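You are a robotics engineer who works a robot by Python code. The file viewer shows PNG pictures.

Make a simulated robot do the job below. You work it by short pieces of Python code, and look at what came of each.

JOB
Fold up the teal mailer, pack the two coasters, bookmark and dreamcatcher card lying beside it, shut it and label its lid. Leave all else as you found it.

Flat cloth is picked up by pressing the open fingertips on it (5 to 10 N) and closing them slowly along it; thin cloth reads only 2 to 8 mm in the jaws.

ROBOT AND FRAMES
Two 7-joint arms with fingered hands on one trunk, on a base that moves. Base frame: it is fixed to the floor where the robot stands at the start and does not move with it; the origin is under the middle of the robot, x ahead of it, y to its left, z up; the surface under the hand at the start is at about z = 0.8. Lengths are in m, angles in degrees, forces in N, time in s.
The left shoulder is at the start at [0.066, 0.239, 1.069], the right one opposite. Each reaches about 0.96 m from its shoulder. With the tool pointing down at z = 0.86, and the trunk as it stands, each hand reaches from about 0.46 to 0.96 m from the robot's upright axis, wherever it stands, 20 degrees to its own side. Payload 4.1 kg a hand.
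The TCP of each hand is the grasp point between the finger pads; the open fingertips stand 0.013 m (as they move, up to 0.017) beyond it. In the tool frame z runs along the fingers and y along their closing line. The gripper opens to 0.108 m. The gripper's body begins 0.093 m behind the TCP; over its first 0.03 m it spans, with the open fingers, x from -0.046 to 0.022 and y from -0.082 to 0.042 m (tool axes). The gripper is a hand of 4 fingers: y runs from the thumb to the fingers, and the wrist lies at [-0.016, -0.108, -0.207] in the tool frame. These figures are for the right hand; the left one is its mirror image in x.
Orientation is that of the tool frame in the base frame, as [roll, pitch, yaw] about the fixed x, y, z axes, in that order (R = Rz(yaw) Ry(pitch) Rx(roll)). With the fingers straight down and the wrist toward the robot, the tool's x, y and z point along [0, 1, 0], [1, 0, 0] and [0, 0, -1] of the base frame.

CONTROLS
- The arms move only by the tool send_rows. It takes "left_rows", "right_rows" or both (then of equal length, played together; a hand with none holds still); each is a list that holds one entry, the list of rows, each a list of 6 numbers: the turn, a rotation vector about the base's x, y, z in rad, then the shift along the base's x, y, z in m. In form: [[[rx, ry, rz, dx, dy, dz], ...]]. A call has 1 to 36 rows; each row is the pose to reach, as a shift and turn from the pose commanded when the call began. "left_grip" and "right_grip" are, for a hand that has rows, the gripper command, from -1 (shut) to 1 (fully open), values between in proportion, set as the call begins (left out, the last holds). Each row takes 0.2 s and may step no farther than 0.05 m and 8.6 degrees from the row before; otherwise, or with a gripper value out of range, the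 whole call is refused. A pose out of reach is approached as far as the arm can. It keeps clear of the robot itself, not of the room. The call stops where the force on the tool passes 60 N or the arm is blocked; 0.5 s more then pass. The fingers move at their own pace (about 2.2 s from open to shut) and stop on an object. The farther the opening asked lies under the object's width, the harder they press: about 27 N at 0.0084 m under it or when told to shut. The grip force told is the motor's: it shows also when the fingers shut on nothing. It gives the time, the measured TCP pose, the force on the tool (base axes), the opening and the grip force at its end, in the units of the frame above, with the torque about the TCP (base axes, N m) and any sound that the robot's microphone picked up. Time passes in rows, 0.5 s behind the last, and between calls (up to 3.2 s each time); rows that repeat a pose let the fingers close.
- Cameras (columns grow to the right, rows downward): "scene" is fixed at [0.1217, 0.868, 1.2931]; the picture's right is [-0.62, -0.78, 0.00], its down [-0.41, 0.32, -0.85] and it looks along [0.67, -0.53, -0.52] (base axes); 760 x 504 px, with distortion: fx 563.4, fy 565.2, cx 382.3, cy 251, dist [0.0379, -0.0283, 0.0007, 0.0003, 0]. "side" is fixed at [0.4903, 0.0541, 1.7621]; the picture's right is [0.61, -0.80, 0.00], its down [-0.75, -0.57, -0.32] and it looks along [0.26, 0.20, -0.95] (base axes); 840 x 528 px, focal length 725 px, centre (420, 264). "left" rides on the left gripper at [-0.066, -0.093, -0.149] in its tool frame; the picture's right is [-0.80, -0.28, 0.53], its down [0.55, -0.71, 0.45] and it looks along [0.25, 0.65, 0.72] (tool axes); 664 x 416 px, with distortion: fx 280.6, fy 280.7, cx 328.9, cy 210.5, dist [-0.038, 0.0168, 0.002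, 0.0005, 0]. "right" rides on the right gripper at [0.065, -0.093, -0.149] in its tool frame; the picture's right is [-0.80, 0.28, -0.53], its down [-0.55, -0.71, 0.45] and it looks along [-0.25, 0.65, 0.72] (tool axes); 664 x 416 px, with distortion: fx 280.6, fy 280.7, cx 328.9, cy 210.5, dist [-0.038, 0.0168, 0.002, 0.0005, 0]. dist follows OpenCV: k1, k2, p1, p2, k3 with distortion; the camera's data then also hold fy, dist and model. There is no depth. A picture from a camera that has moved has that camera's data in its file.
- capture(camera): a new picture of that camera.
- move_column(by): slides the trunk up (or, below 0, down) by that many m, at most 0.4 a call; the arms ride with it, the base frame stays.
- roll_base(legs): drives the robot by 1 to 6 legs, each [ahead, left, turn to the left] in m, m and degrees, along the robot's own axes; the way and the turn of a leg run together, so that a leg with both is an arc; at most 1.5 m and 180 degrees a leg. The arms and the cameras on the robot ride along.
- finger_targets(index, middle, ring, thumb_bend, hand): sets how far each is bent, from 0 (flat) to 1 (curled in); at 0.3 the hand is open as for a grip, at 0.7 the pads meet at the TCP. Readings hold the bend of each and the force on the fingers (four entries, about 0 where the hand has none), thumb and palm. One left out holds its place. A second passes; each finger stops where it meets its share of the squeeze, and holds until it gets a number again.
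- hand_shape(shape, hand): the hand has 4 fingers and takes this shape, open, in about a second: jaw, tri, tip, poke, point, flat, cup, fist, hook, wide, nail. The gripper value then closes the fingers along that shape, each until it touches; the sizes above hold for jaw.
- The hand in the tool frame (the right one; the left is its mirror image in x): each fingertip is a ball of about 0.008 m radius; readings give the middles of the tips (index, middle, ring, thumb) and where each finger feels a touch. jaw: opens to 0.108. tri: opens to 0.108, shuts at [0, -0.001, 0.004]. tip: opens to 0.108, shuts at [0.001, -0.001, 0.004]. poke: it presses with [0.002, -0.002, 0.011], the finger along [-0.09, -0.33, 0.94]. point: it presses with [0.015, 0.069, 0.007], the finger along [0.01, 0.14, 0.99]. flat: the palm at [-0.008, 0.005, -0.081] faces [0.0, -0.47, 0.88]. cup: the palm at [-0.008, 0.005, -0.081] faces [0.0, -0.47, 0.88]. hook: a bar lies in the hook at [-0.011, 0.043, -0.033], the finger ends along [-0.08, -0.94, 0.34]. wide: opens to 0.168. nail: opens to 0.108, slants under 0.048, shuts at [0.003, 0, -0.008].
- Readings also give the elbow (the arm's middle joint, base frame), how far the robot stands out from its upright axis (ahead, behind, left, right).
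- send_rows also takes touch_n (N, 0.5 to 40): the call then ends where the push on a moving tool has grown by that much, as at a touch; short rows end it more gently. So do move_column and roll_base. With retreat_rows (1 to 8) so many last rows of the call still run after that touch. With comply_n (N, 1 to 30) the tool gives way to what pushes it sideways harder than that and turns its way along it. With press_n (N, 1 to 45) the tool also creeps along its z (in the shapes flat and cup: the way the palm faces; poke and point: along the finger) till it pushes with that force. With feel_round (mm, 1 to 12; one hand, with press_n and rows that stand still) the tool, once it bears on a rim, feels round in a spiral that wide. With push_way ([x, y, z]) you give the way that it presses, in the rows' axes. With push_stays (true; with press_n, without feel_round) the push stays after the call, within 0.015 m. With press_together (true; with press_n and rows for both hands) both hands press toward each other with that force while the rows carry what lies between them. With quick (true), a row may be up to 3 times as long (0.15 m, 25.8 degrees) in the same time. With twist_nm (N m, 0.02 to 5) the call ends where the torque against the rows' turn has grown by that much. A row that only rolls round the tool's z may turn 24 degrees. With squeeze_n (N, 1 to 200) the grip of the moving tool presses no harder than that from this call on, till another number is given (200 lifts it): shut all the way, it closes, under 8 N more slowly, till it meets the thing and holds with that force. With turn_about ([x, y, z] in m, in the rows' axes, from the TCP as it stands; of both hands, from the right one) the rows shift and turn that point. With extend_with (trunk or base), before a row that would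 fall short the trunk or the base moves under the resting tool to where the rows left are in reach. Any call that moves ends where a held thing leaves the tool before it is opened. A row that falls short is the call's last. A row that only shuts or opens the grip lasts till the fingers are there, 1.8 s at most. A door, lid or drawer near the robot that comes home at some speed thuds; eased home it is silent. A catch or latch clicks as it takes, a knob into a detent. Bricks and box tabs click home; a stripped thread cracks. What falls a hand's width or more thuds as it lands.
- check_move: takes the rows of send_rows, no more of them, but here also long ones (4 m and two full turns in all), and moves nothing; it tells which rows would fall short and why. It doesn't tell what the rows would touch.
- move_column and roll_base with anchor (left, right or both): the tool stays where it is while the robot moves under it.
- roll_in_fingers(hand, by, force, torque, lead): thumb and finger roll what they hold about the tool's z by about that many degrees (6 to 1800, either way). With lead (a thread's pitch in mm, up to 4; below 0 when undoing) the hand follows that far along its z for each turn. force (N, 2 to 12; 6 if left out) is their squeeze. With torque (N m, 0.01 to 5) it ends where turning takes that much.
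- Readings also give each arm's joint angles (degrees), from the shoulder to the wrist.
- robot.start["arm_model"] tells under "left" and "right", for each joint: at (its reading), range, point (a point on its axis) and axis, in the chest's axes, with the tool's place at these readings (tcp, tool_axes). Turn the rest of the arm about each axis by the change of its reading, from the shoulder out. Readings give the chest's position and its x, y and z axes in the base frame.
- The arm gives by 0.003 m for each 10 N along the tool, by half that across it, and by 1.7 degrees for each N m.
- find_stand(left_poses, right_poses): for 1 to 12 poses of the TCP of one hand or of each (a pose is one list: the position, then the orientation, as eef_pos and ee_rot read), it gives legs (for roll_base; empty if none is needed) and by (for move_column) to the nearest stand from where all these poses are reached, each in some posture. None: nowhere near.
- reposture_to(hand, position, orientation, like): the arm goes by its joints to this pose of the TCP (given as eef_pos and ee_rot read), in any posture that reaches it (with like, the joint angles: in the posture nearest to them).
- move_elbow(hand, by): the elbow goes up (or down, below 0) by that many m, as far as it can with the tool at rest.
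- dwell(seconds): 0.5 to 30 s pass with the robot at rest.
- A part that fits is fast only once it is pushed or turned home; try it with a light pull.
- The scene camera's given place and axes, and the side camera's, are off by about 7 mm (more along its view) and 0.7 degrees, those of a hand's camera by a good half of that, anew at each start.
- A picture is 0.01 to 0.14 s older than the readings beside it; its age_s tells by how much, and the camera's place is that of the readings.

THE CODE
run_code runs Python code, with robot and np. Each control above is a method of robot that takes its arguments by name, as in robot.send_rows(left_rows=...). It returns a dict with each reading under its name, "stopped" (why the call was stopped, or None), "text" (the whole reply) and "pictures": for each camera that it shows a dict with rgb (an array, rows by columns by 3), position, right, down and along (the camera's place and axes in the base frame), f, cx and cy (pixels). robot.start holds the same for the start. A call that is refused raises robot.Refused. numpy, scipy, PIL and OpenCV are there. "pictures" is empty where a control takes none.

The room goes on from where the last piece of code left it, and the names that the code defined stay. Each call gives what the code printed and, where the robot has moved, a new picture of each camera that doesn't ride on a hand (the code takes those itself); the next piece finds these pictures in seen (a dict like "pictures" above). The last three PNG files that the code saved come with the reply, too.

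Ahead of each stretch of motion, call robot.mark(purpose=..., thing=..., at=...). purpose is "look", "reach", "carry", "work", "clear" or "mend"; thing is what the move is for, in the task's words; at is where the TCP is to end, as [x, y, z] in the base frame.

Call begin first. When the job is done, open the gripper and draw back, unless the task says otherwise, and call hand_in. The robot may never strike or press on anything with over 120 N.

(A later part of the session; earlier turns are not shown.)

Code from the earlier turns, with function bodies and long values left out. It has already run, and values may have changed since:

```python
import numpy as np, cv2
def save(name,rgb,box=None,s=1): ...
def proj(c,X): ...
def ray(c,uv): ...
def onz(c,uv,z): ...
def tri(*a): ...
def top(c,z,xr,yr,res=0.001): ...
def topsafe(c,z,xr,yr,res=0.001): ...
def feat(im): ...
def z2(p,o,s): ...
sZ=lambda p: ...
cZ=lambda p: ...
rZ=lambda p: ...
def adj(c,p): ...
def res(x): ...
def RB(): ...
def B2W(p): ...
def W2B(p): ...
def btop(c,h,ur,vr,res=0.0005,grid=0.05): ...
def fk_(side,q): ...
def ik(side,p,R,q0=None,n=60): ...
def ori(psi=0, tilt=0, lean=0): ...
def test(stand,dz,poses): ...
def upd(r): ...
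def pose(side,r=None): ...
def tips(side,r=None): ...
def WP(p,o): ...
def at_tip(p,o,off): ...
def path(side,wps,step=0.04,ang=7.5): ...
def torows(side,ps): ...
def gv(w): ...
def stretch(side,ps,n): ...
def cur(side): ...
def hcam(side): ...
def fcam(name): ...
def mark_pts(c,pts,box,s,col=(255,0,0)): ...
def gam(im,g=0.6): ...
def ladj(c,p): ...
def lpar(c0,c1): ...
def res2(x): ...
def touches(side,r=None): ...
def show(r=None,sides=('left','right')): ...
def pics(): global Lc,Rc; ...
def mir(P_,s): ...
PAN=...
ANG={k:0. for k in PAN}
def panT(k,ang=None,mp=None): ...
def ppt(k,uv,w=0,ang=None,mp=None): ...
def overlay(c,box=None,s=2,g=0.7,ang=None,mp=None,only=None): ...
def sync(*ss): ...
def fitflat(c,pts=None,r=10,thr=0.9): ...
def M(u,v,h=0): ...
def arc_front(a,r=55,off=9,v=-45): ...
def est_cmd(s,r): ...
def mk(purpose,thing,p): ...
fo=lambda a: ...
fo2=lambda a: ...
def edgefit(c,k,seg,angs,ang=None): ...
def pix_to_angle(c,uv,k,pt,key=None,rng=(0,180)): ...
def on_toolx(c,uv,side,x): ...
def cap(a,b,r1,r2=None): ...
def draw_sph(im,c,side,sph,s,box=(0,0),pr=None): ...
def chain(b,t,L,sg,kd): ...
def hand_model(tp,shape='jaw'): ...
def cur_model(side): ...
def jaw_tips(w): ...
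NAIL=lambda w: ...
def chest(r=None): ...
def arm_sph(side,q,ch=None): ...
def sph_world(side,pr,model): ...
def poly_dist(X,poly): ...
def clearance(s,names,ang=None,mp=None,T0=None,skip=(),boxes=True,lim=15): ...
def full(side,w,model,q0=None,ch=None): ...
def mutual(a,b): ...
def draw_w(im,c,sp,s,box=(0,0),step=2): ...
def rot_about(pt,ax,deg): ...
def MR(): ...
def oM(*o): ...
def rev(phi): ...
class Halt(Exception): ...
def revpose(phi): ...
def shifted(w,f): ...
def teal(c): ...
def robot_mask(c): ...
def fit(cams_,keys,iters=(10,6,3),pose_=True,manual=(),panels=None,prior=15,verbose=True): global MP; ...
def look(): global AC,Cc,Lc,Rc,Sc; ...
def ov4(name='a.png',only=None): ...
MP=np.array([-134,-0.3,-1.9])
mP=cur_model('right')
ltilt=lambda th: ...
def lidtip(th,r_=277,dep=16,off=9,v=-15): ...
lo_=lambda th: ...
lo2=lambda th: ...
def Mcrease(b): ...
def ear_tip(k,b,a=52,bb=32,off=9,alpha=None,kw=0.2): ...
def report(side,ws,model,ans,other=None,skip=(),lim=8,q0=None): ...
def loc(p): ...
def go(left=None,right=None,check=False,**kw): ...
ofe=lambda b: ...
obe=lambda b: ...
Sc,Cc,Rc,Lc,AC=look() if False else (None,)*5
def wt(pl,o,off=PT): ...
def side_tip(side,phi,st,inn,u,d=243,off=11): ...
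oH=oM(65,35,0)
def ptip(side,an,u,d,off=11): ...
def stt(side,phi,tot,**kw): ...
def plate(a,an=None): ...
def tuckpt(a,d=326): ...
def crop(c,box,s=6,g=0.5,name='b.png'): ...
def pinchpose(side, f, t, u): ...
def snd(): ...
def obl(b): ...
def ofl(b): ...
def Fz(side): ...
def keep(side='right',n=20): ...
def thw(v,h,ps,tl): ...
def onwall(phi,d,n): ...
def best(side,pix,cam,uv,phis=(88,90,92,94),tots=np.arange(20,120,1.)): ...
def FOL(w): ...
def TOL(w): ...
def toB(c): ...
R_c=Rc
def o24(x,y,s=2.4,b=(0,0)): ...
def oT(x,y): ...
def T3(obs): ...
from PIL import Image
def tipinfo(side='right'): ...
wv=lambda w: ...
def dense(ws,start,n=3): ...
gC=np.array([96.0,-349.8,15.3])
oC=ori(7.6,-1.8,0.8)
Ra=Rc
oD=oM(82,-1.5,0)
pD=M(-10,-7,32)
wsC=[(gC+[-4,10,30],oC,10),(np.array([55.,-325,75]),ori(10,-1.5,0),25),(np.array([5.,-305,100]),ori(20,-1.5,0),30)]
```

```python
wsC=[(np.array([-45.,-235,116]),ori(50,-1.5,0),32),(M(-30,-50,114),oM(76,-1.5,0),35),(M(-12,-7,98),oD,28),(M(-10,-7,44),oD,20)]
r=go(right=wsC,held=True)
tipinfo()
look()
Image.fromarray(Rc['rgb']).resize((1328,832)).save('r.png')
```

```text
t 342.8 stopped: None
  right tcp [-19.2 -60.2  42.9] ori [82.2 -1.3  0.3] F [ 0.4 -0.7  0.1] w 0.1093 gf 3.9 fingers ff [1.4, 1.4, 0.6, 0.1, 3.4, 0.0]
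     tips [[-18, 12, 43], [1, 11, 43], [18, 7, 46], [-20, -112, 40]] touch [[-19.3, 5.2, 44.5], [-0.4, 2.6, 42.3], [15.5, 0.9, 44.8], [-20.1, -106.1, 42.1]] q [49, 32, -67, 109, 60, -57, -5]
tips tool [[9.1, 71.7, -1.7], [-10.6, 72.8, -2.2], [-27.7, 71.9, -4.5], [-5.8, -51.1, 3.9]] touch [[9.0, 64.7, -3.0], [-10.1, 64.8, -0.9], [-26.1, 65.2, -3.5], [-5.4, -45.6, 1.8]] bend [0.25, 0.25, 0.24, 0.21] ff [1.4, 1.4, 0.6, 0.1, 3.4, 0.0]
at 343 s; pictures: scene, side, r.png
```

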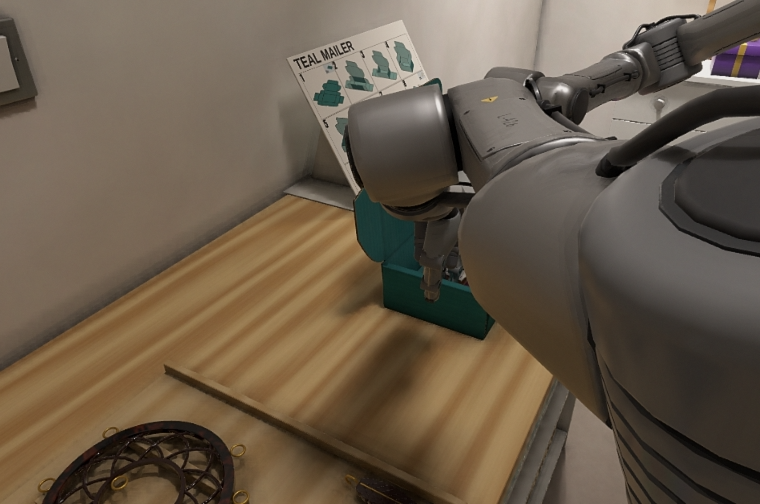

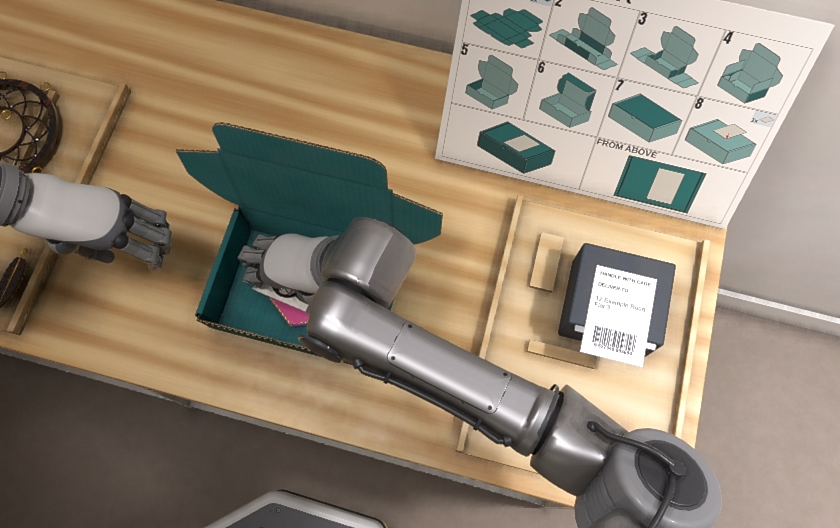

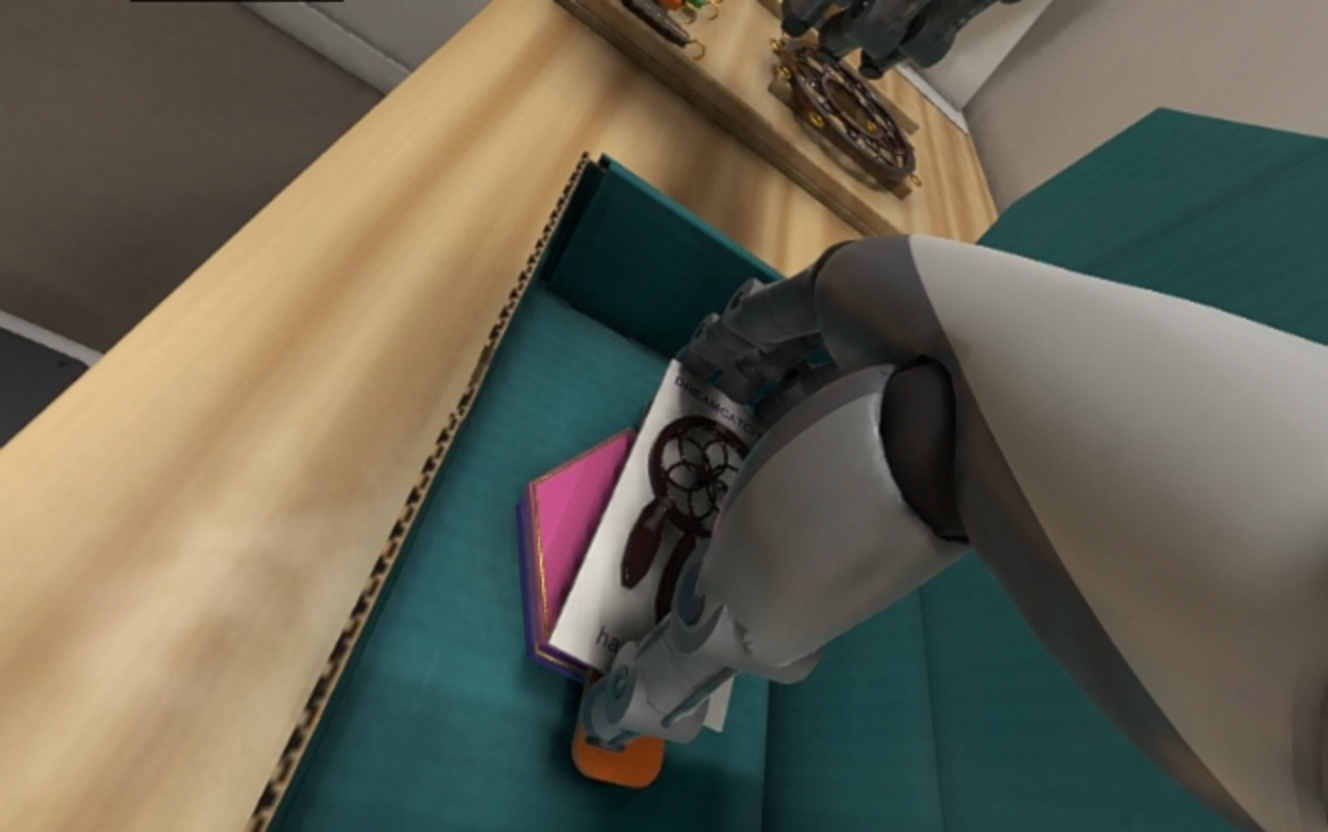

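```python
try:
    r=go(right=[(M(-10,-8,34),oD,5),(M(-10,-8,29.5),oD,2.3)],touch_n=1.5,held=True)
except Halt as e: print('halt',e)
tipinfo()
mk('clear','dreamcatcher card',M(-12,-5,110))
upd(robot.finger_targets(thumb_bend=0.27,hand='right'));show();tipinfo()
look()
Image.fromarray(Rc['rgb']).resize((1328,832)).save('r.png')
```

```text
t 344.4 stopped: stopped in row 4 (right hand): the force on the tool changed by as much as was asked; the commanded pose now lies on the row's line, as far along as the tool got
  right tcp [-18.2 -63.6  32.5] ori [82.2 -1.9 -0.1] F [-0.4 -0.   0.7] w 0.1094 gf 3.9 fingers ff [1.5, 1.5, 0.5, 0.0, 4.4, 0.1]
     tips [[-18, 9, 32], [2, 7, 32], [19, 4, 35], [-19, -115, 30]] touch [[-18.5, 2.4, 33.5], [0.9, 0.6, 31.6], [17.0, -3.2, 35.1], [-18.1, -110.0, 30.5]] q [48, 32, -68, 108, 59, -56, -6]
tips tool [[9.1, 71.7, -1.7], [-10.6, 72.8, -2.2], [-27.7, 71.9, -4.5], [-5.8, -51.1, 3.9]] touch [[9.2, 65.3, -3.2], [-10.2, 66.2, -1.3], [-26.7, 64.6, -4.7], [-6.5, -45.8, 3.5]] bend [0.25, 0.25, 0.24, 0.21] ff [1.5, 1.5, 0.5, 0.0, 4.4, 0.1]
t 345.5 stopped: None
  left tcp [-49.3 131.9 135. ] ori [-75.1   4.9  -0.2] F [-0.  -0.   0.1] w 0.0444 gf 0.0 jaw ff [0.0, 0.1, 0.0, 0.0, 0.0, 0.0]
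     tips [[-50, 101, 134], [-32, 106, 134], [-14, 111, 137], [-55, 161, 129]] touch None q [37, 76, -53, 130, 86, -41, -20]
  right tcp [-18.2 -63.7  32.1] ori [82.2 -1.8 -0. ] F [0.1 0.  0.4] w 0.1136 gf 0.1 fingers ff [0.1, 0.0, 0.0, 0.0, 0.0, 0.0]
     tips [[-18, 7, 31], [1, 5, 30], [18, 4, 34], [-19, -122, 31]] touch None q [48, 32, -68, 108, 59, -56, -6]
tips tool [[9.3, 69.6, -1.4], [-9.3, 71.0, -0.5], [-26.8, 71.5, -4.5], [-7.1, -57.7, 2.8]] touch [] bend [0.26, 0.26, 0.25, 0.26] ff [0.1, 0.0, 0.0, 0.0, 0.0, 0.0]
at 346 s; pictures: scene, side, r.png
```

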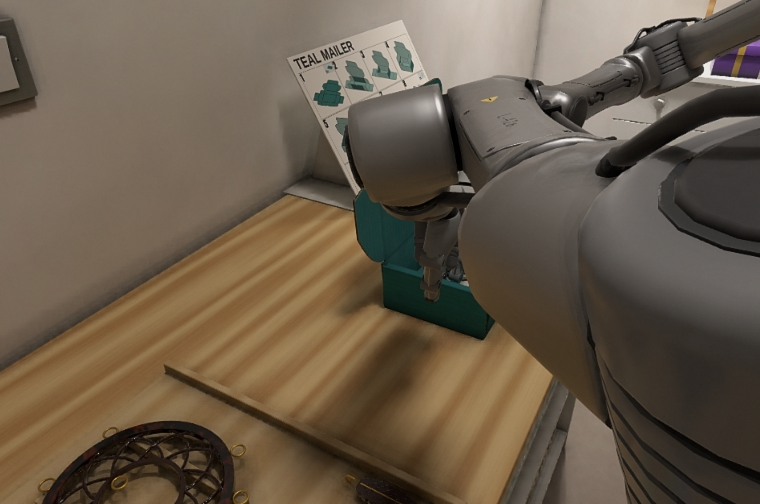

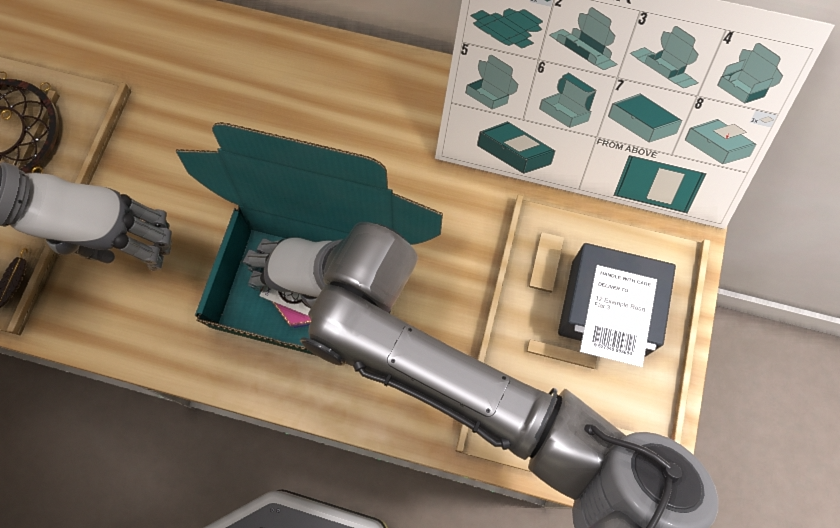

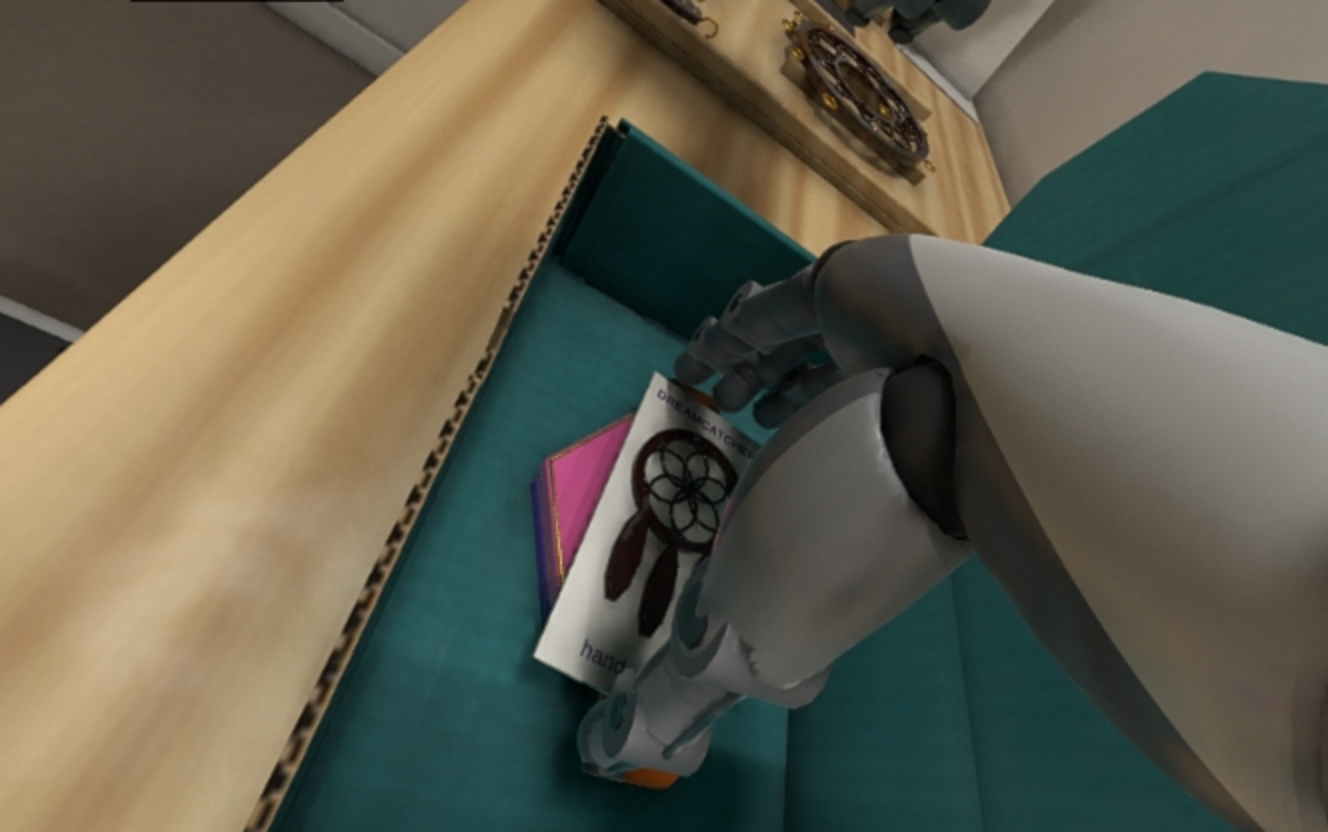

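```python
am=robot.start['arm_model']['right']
print([ (j['range']) for j in (am['joints'] if 'joints' in am else am)] if not isinstance(am,dict) or 'joints' in am else am.keys())
print({k:(v if k in('lid','tuck','lfL','lfR','back') else '') for k,v in PAN.items()})
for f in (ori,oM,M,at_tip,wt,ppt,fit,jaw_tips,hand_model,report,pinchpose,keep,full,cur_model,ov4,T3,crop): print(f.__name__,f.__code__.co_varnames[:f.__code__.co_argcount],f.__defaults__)
print(np.round(ori(0,30,0),2),np.round(ori(90,30,0),2),np.round(ori(90,0,30),2),sep='\n')
crop(Ra,(270,0,664,200),3,1.0,'a.png')
Image.fromarray(R_c['rgb']).resize((1328,832)).save('b.png')
```

```text
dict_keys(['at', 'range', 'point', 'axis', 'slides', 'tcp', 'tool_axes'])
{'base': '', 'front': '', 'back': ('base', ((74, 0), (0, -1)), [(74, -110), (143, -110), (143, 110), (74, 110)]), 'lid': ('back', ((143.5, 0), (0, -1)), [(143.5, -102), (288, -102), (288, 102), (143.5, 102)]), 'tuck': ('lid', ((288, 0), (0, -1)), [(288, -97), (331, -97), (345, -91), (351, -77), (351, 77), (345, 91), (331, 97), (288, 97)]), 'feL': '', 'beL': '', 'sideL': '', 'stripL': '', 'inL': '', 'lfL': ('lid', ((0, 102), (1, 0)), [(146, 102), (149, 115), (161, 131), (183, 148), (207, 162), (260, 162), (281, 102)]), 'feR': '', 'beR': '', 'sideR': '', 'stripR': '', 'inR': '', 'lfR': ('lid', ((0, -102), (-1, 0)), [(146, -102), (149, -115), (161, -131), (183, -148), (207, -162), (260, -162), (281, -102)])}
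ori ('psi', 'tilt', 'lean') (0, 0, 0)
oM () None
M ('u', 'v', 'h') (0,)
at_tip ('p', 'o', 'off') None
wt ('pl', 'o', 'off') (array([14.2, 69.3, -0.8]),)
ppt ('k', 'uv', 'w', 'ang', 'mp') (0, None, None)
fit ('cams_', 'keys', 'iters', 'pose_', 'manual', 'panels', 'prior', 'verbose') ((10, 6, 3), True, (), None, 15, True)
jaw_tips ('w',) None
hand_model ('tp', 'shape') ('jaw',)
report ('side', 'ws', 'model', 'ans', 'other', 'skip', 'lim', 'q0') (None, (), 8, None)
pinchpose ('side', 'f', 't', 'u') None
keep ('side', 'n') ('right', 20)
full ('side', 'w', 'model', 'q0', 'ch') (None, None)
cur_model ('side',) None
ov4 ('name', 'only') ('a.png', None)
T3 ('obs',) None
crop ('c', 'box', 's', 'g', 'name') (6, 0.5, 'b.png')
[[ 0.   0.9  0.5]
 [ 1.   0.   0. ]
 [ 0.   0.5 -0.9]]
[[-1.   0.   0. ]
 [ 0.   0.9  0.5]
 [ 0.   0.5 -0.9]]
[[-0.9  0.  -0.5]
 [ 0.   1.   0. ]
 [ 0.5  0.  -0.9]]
at 346 s; pictures: a.png, b.png
```

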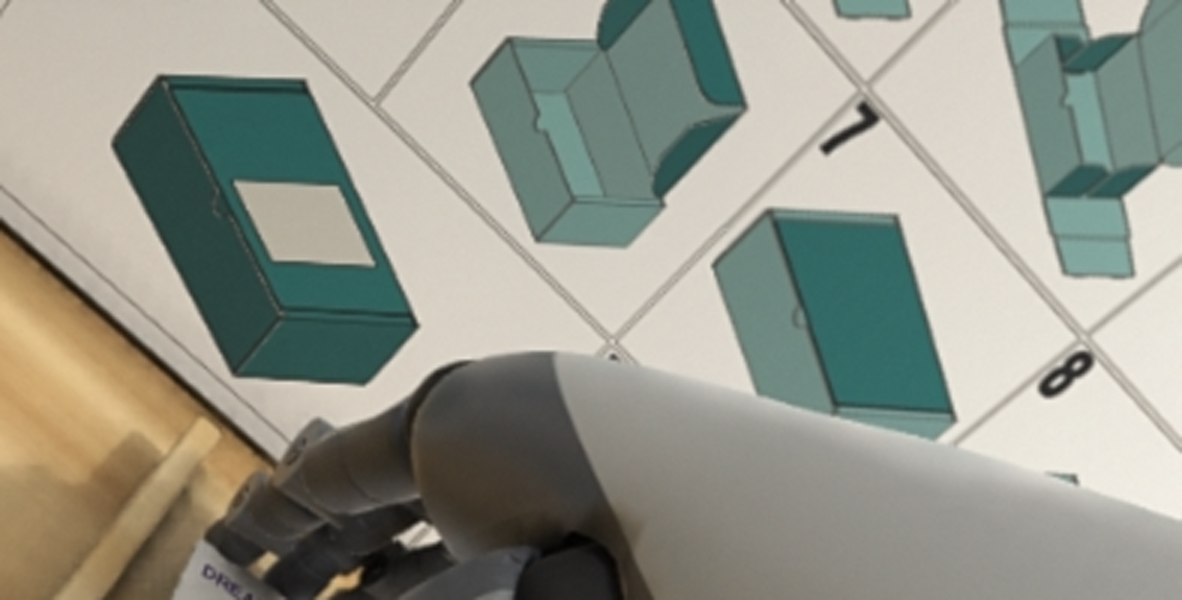

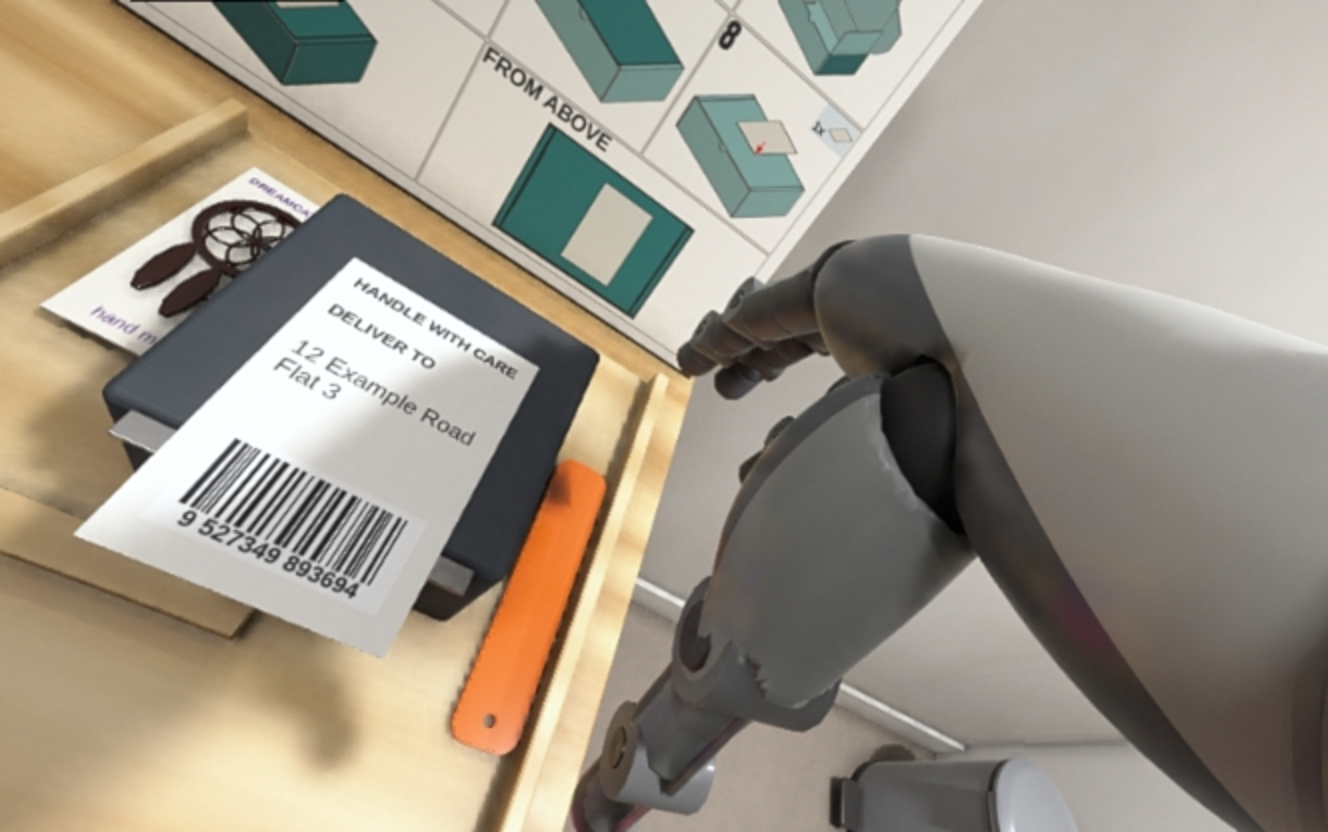

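```python
print(am['range'])
for k,uv in [('back',(143.5,0)),('lid',(288,0)),('tuck',(351,0)),('lfR',(260,-162))]:
    print(k,np.round(ppt(k,uv),1),np.round(ppt(k,uv,5)-ppt(k,uv),1))
print({k:v[2] for k,v in PAN.items() if k in('stripL','sideL','inL','front')})
print(np.round([ppt('stripL',p) for p in PAN['stripL'][2]],1))
print(np.round(jaw_tips(44),1),np.round(jaw_tips(0),1))
print(type(mP), [ (m[0]) for m in hand_model(jaw_tips(44))] if isinstance(hand_model(jaw_tips(44)),list) else hand_model(jaw_tips(44)).keys())
print(hand_model(jaw_tips(44)))
```

```text
[[-66.0, 170.0], [-23.0, 147.0], [-147.0, 147.0], [2.0, 144.0], [-164.0, 164.0], [-115.0, 115.0], [-172.0, 172.0]]
back [[ 72.3 -54.8  69.1]] [[-5.  -0.   0.6]]
lid [[ 79.5 -54.7 213.4]] [[-5.  -0.   0.2]]
tuck [[ 81.5 -54.7 276.4]] [[-5.  -0.   0.2]]
lfR [[  79.  -216.7  185.4]] [[-5.  -0.   0.2]]
{'front': [(-74, -110), (-143, -110), (-143, -10), (-134, -6), (-132, 0), (-134, 6), (-143, 10), (-143, 110), (-74, 110)], 'sideL': [(-75, 111), (-75, 182), (75, 182), (75, 111)], 'stripL': [(-71, 182), (-71, 189), (71, 189), (71, 182)], 'inL': [(-71, 189), (-68, 256), (-53, 256), (-52, 259), (-26, 259), (-25, 256), (25, 256), (26, 259), (52, 259), (53, 256), (68, 256), (71, 189)]}
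[[[-81.1  55.3  71. ]]

 [[-81.   48.3  71. ]]

 [[ 61.   49.2  71. ]]

 [[ 60.9  56.2  71. ]]]
[[  9.   29.6   4. ]
 [-10.   30.    4. ]
 [-28.   30.    0. ]
 [ -2.3 -30.2   2.5]] [[  9.    8.    4. ]
 [-10.    8.    4. ]
 [-28.    8.    0. ]
 [  1.   -9.    2.5]]
Traceback (most recent call last):
  File "code168", line 7, in <module>
    print(type(mP), [ (m[0]) for m in hand_model(jaw_tips(44))] if isinstance(hand_model(jaw_tips(44)),list) else hand_model(jaw_tips(44)).keys())
                                                                                                                  ^^^^^^^^^^^^^^^^^^^^^^^^^^^^^
AttributeError: 'tuple' object has no attribute 'keys'
at 346 s; pictures: none, as the robot has not moved
```

```python
hmP,hmR,hmN=hand_model(jaw_tips(44))[:3]
for n in sorted(set(hmN)):
    i=[k for k,x in enumerate(hmN) if x==n];print(n,len(i),np.round(np.array(hmP)[i][[0,len(i)//2,-1]]).tolist(),np.round(np.array(hmR)[i][[0,-1]],1))
def mir(t): return t*np.array([-1,1,1])
oH=oM(-90,0,-4)
print(np.round(oH,2))
```

```text
Traceback (most recent call last):
  File "code169", line 1, in <module>
    hmP,hmR,hmN=hand_model(jaw_tips(44))[:3]
    ^^^^^^^^^^^
ValueError: not enough values to unpack (expected 3, got 2)
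at 346 s; pictures: none, as the robot has not moved
```

```python
hm=hand_model(jaw_tips(44))
print(type(hm[0]),np.shape(hm[0]),type(hm[1]),len(hm[1]))
A=np.array(hm[0]);N=list(hm[1])
for n in dict.fromkeys(N):
    i=[k for k,x in enumerate(N) if x==n];print(n,len(i),np.round(A[i][[0,len(i)//2,-1]]).astype(int).tolist())
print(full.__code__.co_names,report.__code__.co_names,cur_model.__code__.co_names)
print(np.round(oM(-90,0,-4),2))
```

```text
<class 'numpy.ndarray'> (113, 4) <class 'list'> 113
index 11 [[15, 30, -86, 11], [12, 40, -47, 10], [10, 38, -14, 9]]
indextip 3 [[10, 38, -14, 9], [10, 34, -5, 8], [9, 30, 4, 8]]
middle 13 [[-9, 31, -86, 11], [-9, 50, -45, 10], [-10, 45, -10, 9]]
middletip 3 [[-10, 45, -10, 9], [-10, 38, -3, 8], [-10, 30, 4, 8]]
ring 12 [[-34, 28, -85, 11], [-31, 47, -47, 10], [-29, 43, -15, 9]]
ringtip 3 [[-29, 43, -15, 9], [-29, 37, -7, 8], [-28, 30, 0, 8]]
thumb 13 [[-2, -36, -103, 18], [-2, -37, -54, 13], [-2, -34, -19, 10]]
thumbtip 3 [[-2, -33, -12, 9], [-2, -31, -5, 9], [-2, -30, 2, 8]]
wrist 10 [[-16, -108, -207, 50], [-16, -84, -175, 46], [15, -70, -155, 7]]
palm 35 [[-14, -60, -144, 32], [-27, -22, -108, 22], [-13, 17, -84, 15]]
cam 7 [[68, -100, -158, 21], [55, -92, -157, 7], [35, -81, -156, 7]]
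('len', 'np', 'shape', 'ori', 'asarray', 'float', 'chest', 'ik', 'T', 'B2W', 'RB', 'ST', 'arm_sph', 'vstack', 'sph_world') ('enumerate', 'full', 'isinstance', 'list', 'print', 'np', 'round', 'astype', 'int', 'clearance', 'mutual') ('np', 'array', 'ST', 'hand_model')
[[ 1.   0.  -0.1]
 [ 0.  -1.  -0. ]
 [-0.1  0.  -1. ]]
at 346 s; pictures: none, as the robot has not moved
```

```python
oH=oM(-90,0,-4);pH=M(-15,107.5+29.5,71.5+8+4)
mL=hand_model(jaw_tips(44))
wsL=[(pH+[0,6,22],oH),(pH,oH)]
report('left',wsL,mL,ANG,lim=14)
def tuckpose(th,tau,l=35,v=-35,ang=None):
    a=dict(ANG if ang is None else ang);a['tuck']=th
    p=ppt('tuck',(288+l,v),0,a)[0];R=oM(0,tau,0)
    return (p-R@np.array([0,0,4.]),R),a
p0,R0=cur('right')
w0,_=tuckpose(1,25)
wsR=[(p0+[0,0,14],R0,8),(p0+[-6,2,90],R0),(np.array([-15.,-80,235]),oM(35,8,0)),(np.array([40.,-90,312]),oM(0,25,0)),(w0[0]+[-2,0,50],w0[1])]
oL=full('left',(pH,oH),mL)
report('right',dense(wsR,(p0,R0),2)[3:],hand_model(jaw_tips(70)),ANG,other=oL,lim=22)
print('descend');report('right',dense([w0],wsR[-1],3),hand_model(jaw_tips(40)),ANG,other=oL,lim=12)
TS=[tuckpose(th,25+60*(th-1)/107) for th in (1,20,40,60,80,95,108)]
print('fold');report('right',[t[0] for t in TS],hand_model(jaw_tips(2)),[t[1] for t in TS],other=oL,lim=12)
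```

```text
0 [-25  88 105] {}  [117 -55 -34] 
1 [-25  82  83] {'indextip/feL': 8, 'ringtip/beL': 12, 'indextip/sideL': 1, 'middletip/sideL': 1, 'ringtip/sideL': 3, 'indextip/stripL': -1, 'middle/stripL': 14, 'middletip/stripL': -3, 'ringtip/stripL': 0, 'indextip/inL': 1, 'middletip/inL': 0, 'ringtip/inL': 2}  [115 -54 -35] 
0 [-24 -62 122] {} ('middle', 'middle', 19) [116 -63   1] 
1 [-20 -71 179] {} ('indextip', 'middle', 59) [126 -70  30] 
2 [-15 -80 235] {} ('indextip', 'middle', 104) [133 -86  54] 
3 [ 12 -85 274] {'middletip/tuck': 19, 'ringtip/tuck': 16} ('indextip', 'ring', 150) [132 -98  66] 
4 [ 40 -90 312] {} ('cam', 'arm', 152) [ 127 -110   75] 
5 [ 59 -90 307] {} ('cam', 'arm', 145) [ 124 -107   75] 
6 [ 77 -90 302] {} ('cam', 'arm', 140) [ 121 -104   75] 
descend
0 [ 78 -90 285] {} ('cam', 'arm', 133) [ 118 -102   61] 
1 [ 78 -90 269] {} ('cam', 'arm', 128) [ 117 -100   62] 
2 [ 79 -90 252] {} ('cam', 'arm', 124) [116 -98  63] 
fold
0 [ 79 -90 252] {'index/tuck': -4, 'indextip/tuck': -4, 'middle/tuck': 6, 'middletip/tuck': -2, 'ring/tuck': 3, 'ringtip/tuck': -4, 'thumbtip/tuck': 2} ('cam', 'arm', 124) [116 -97  60] 
1 [ 67 -90 250] {'index/tuck': 0, 'indextip/tuck': -2, 'middle/tuck': 9, 'middletip/tuck': -2, 'ring/tuck': 6, 'ringtip/tuck': -3, 'thumb/tuck': 11, 'thumbtip/tuck': 2} ('cam', 'arm', 127) [117 -91  65] 
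2 [ 56 -90 244] {'index/tuck': 3, 'indextip/tuck': -2, 'middle/tuck': 12, 'middletip/tuck': -2, 'ring/tuck': 9, 'ringtip/tuck': -2, 'thumb/tuck': 8, 'thumbtip/tuck': 2} ('cam', 'index', 130) [115 -85  72] 
3 [ 47 -90 234] {'index/tuck': 6, 'indextip/tuck': -2, 'middletip/tuck': -2, 'ringtip/tuck': -2, 'thumb/tuck': 5, 'thumbtip/tuck': 2} ('cam', 'index', 112) [110 -79  82] 
4 [ 42 -90 223] {'index/tuck': 9, 'indextip/tuck': -2, 'middletip/tuck': -2, 'ringtip/tuck': -1, 'thumb/tuck': 1, 'thumbtip/tuck': 2} ('cam', 'index', 100) [103 -77  94] 
5 [ 41 -90 213] {'index/tuck': 10, 'indextip/tuck': -2, 'middletip/tuck': -2, 'ringtip/tuck': -1, 'thumb/tuck': -2, 'thumbtip/tuck': 0} ('cam', 'index', 90) [ 96 -78 103] 
6 [ 42 -90 205] {'arm/front': 10, 'index/tuck': 11, 'indextip/tuck': -2, 'middletip/tuck': -2, 'ringtip/tuck': -1, 'thumb/tuck': -5, 'thumbtip/tuck': -2} ('cam', 'index', 79) [ 89 -81 111]
at 346 s; pictures: none, as the robot has not moved
```

```python
pl,Rl=cur('left')
mk('clear','dreamcatcher card',p0+[-6,2,90])
r=go(right=wsR[:2],quiet=True)
mk('reach','lid tuck of the mailer',w0[0])
r=go(left=[(pl,Rl)]*2+[(pH+[0,4,16],oH)],right=wsR[2:],rg=wv(50))
look()
fit(AC,['back','lid','tuck','lfL','lfR'])
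ov4()
```

```text
t 350.7 stopped: None
  left tcp [-23.7  86.8  99.2] ori [-89.3  -0.   -4.2] F [-0.3  0.   0. ] w 0.0444 gf 0.1 jaw ff [0.0, 0.1, 0.1, 0.0, 0.0, 0.0]
     tips [[-33, 58, 96], [-14, 58, 95], [5, 57, 97], [-22, 117, 96]] touch None q [46, 63, -58, 117, 94, -55, -34]
  right tcp [ 79.3 -89.2 300.9] ori [ 0.6 25.  -0.3] F [0.3 0.3 1. ] w 0.0509 gf 0.1 wide ff [0.1, 0.1, 0.2, 0.0, 0.1, 0.0]
     tips [[110, -79, 312], [111, -98, 311], [111, -116, 315], [51, -92, 284]] touch None q [56, 23, -58, 121, 1, -104, 73]
MP [-11.3 -58.    0.1] {'back': (83.0, 13), 'lid': (4.1, 8), 'tuck': (-0.1, 76), 'lfL': (1.3, 43), 'lfR': (-4.1, 58)} n 458 med 0.74
at 351 s; pictures: scene, side, a.png
```

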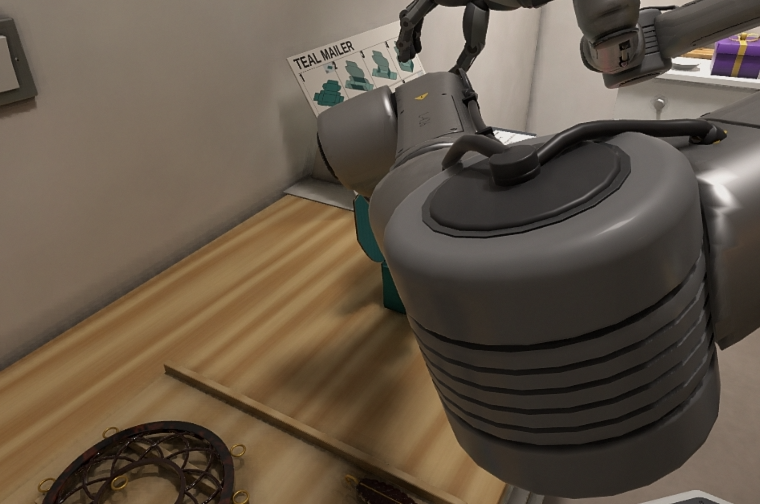

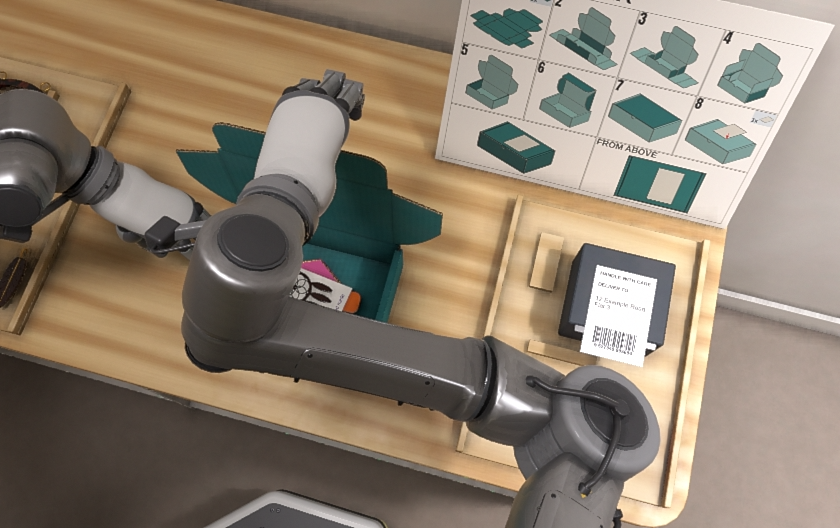

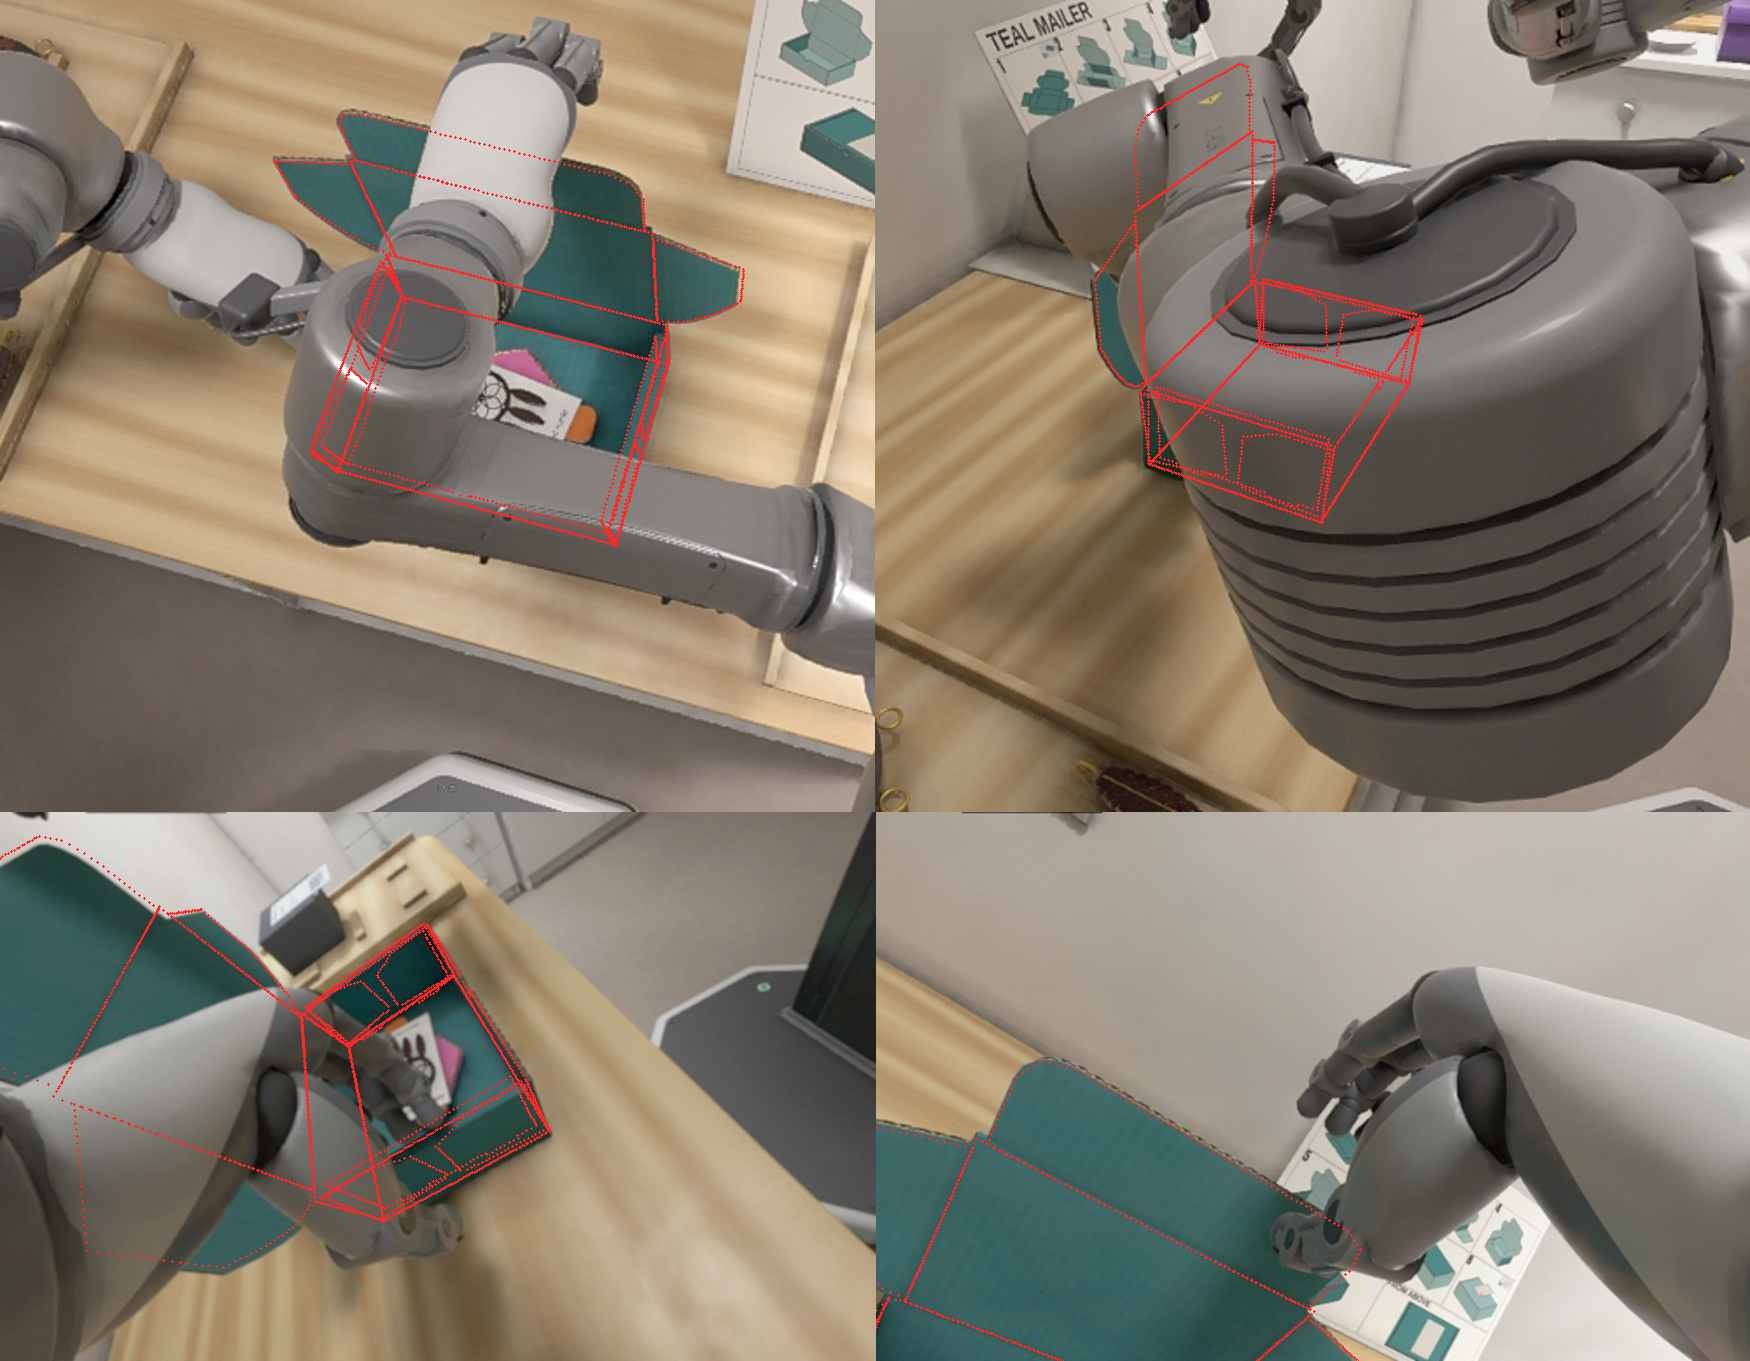

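```python
Image.fromarray(btop(Lc,0.0715,(-0.10,0.08),(0.0,0.11),0.0002,0.01)).save('t.png')
```

```text
at 351 s; pictures: t.png
```

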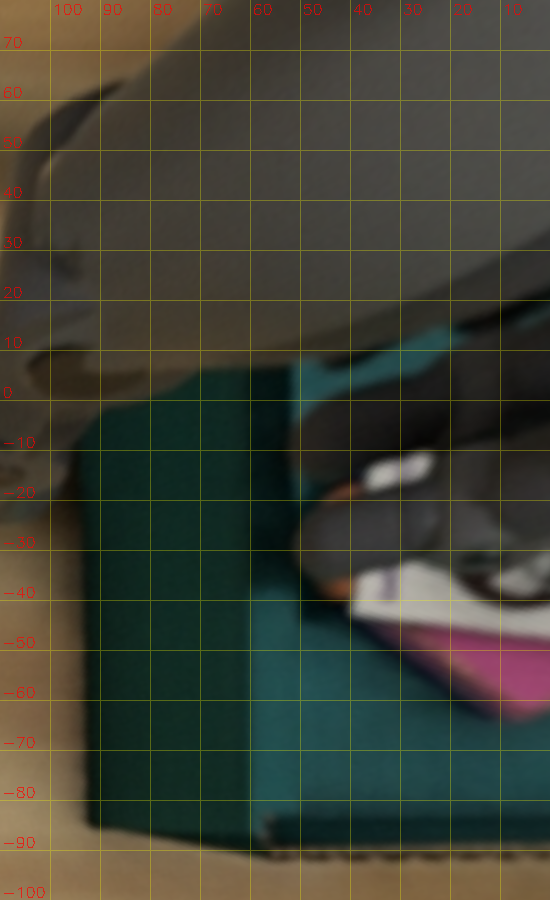

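```python
MP[:]=[-10.3,-56.3,0.2];ANG.update(back=83.3,lid=3.9,tuck=0.3,lfL=0,lfR=0)
pH=np.array([-24.,82.5,85.5])
mk('work','mailer',pH)
w0,_=tuckpose(0.3,25)
r=go(left=[(pH,oH,7)],right=[(w0[0]+[0,0,25],w0[1],13)],rg=wv(32),quiet=True)
r=go(left=[(pH+[0,0,-3],oH)]*4,press_n=18,push_way=[0,0,-1],push_stays=True)
mk('reach','lid tuck of the mailer',w0[0])
r=go(right=[(w0[0],w0[1],9)],quiet=True)
r=go(right=[w0]*2,rg=0,squeeze_n=22)
show();tipinfo()
```

```text
t 353.7 stopped: None
  left tcp [-24.2  81.9  81.4] ori [-89.7   1.   -3.8] F [-3.1  0.4 19.4] w 0.0442 gf 0.0 jaw ff [8.2, 11.8, 0.0, 0.0, 0.1, 0.0]
     tips [[-33, 53, 79], [-14, 55, 78], [4, 52, 80], [-22, 112, 78]] touch [[-29.5, 51.1, 70.0], [-10.8, 55.7, 68.7], None, None] q [45, 61, -59, 115, 93, -54, -36]
  >> heard: click, click
t 358.1 stopped: None
  right tcp [ 79.3 -91.1 250.5] ori [ 0.5 25.1  0.2] F [-0.  -0.4  0.3] w 0.0025 gf 22.2 wide ff [9.1, 4.8, 3.7, 0.1, 18.0, 0.0]
     tips [[85, -84, 250], [85, -100, 250], [84, -117, 252], [72, -90, 244]] touch [[79.0, -85.5, 248.8], [79.5, -100.4, 249.6], [79.5, -117.2, 252.7], [76.9, -90.9, 244.7]] q [52, 24, -63, 119, -3, -98, 76]
t 358.1 stopped: None
  left tcp [-23.8  83.1  82.3] ori [-89.5   0.9  -3.6] F [-3.1  3.4 18.7] w 0.0445 gf 0.2 jaw ff [0.0, 17.6, 0.0, 0.1, 0.0, 0.1]
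     tips [[-32, 53, 80], [-13, 54, 78], [5, 54, 81], [-23, 113, 78]] touch [None, [-10.6, 55.7, 68.5], None, None] q [45, 61, -58, 116, 93, -54, -36]
  right tcp [ 79.3 -91.1 250.5] ori [ 0.5 25.1  0.2] F [-0.  -0.4  0.3] w 0.0025 gf 22.2 wide ff [9.1, 4.8, 3.7, 0.1, 18.0, 0.0]
     tips [[85, -84, 250], [85, -100, 250], [84, -117, 252], [72, -90, 244]] touch [[79.0, -85.5, 248.8], [79.5, -100.4, 249.6], [79.5, -117.2, 252.7], [76.9, -90.9, 244.7]] q [52, 24, -63, 119, -3, -98, 76]
tips tool [[7.1, 4.7, 3.0], [-8.6, 5.1, 2.9], [-26.4, 4.8, 0.7], [1.4, -9.2, 2.5]] touch [[5.6, -1.0, 1.4], [-9.3, -0.3, 0.8], [-26.1, 0.9, -2.1], [0.2, -4.7, 4.2]] bend [0.71, 0.71, 0.71, 0.67] ff [9.1, 4.8, 3.7, 0.1, 18.0, 0.0]
at 358 s; pictures: scene, side
```

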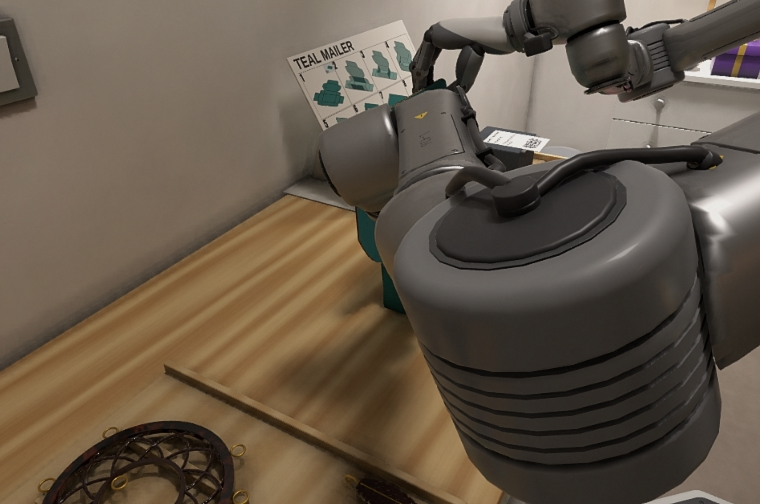

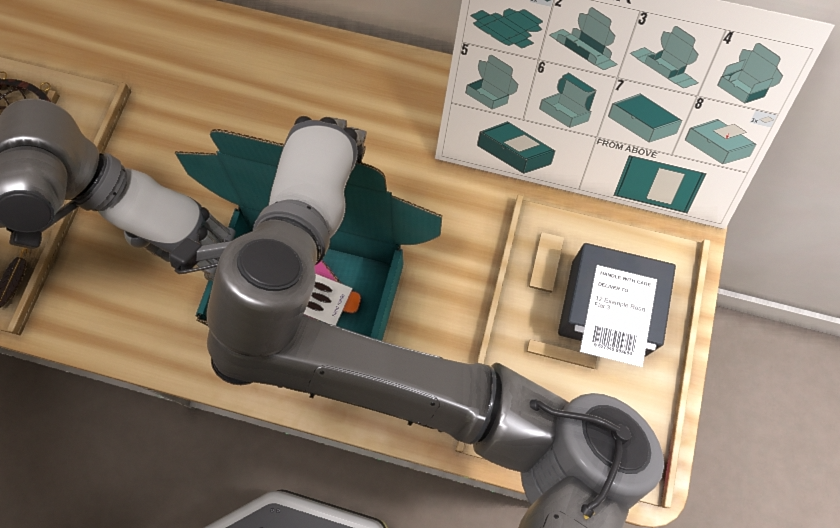

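```python
taus=lambda th:25+55*min(th,100)/100+ (8*np.sin(np.pi*min(th,80)/80))
mk('work','lid tuck of the mailer',tuckpose(100,80)[0][0])
TS=[tuckpose(th,taus(th)) for th in (8,16,24,32,40,48)]
r=go(right=[t[0] for t in TS],held=True)
show();tipinfo()
look();A0=dict(ANG)
ANG['tuck']=45
fit(AC,['lid','tuck'],pose_=False)
ov4()
```

```text
t 359.8 stopped: None
  right tcp [ 50.2 -92.1 244.3] ori [ 0.9 59.4 -0.4] F [-1.1 -3.9  7.6] w 0.0026 gf 22.1 wide ff [12.2, 5.3, 4.7, 0.0, 19.1, 0.0]
     tips [[56, -85, 245], [55, -102, 247], [53, -120, 249], [48, -91, 235]] touch [[52.1, -83.6, 242.7], [50.7, -101.8, 243.6], [49.4, -120.1, 246.0], [50.7, -91.0, 237.9]] q [45, 27, -81, 112, -49, -91, 92]
t 359.8 stopped: None
  left tcp [-24.5  81.8  83.7] ori [-89.5   0.9  -3.6] F [-3.2  4.3 17.5] w 0.0444 gf 0.1 jaw ff [0.0, 18.0, 0.0, 0.0, 0.0, 0.0]
     tips [[-33, 52, 81], [-14, 52, 80], [4, 52, 82], [-23, 112, 80]] touch [None, [-10.9, 55.1, 71.5], None, None] q [45, 61, -59, 115, 93, -54, -36]
  right tcp [ 50.2 -92.1 244.3] ori [ 0.9 59.4 -0.4] F [-1.1 -3.9  7.6] w 0.0026 gf 22.1 wide ff [12.2, 5.3, 4.7, 0.0, 19.1, 0.0]
     tips [[56, -85, 245], [55, -102, 247], [53, -120, 249], [48, -91, 235]] touch [[52.1, -83.6, 242.7], [50.7, -101.8, 243.6], [49.4, -120.1, 246.0], [50.7, -91.0, 237.9]] q [45, 27, -81, 112, -49, -91, 92]
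tips tool [[7.4, 3.5, 4.3], [-10.1, 5.1, 2.8], [-27.7, 5.0, 0.0], [1.4, -9.2, 2.5]] touch [[8.4, -0.3, 2.5], [-9.7, -0.4, 0.7], [-28.0, 0.8, -1.7], [1.1, -5.3, 3.7]] bend [0.71, 0.71, 0.7, 0.67] ff [12.2, 5.3, 4.7, 0.0, 19.1, 0.0]
MP [-10.3 -56.3   0.2] {'lid': (7.8, 37), 'tuck': (40.4, 63)} n 552 med 0.85
at 360 s; pictures: scene, side, a.png
```

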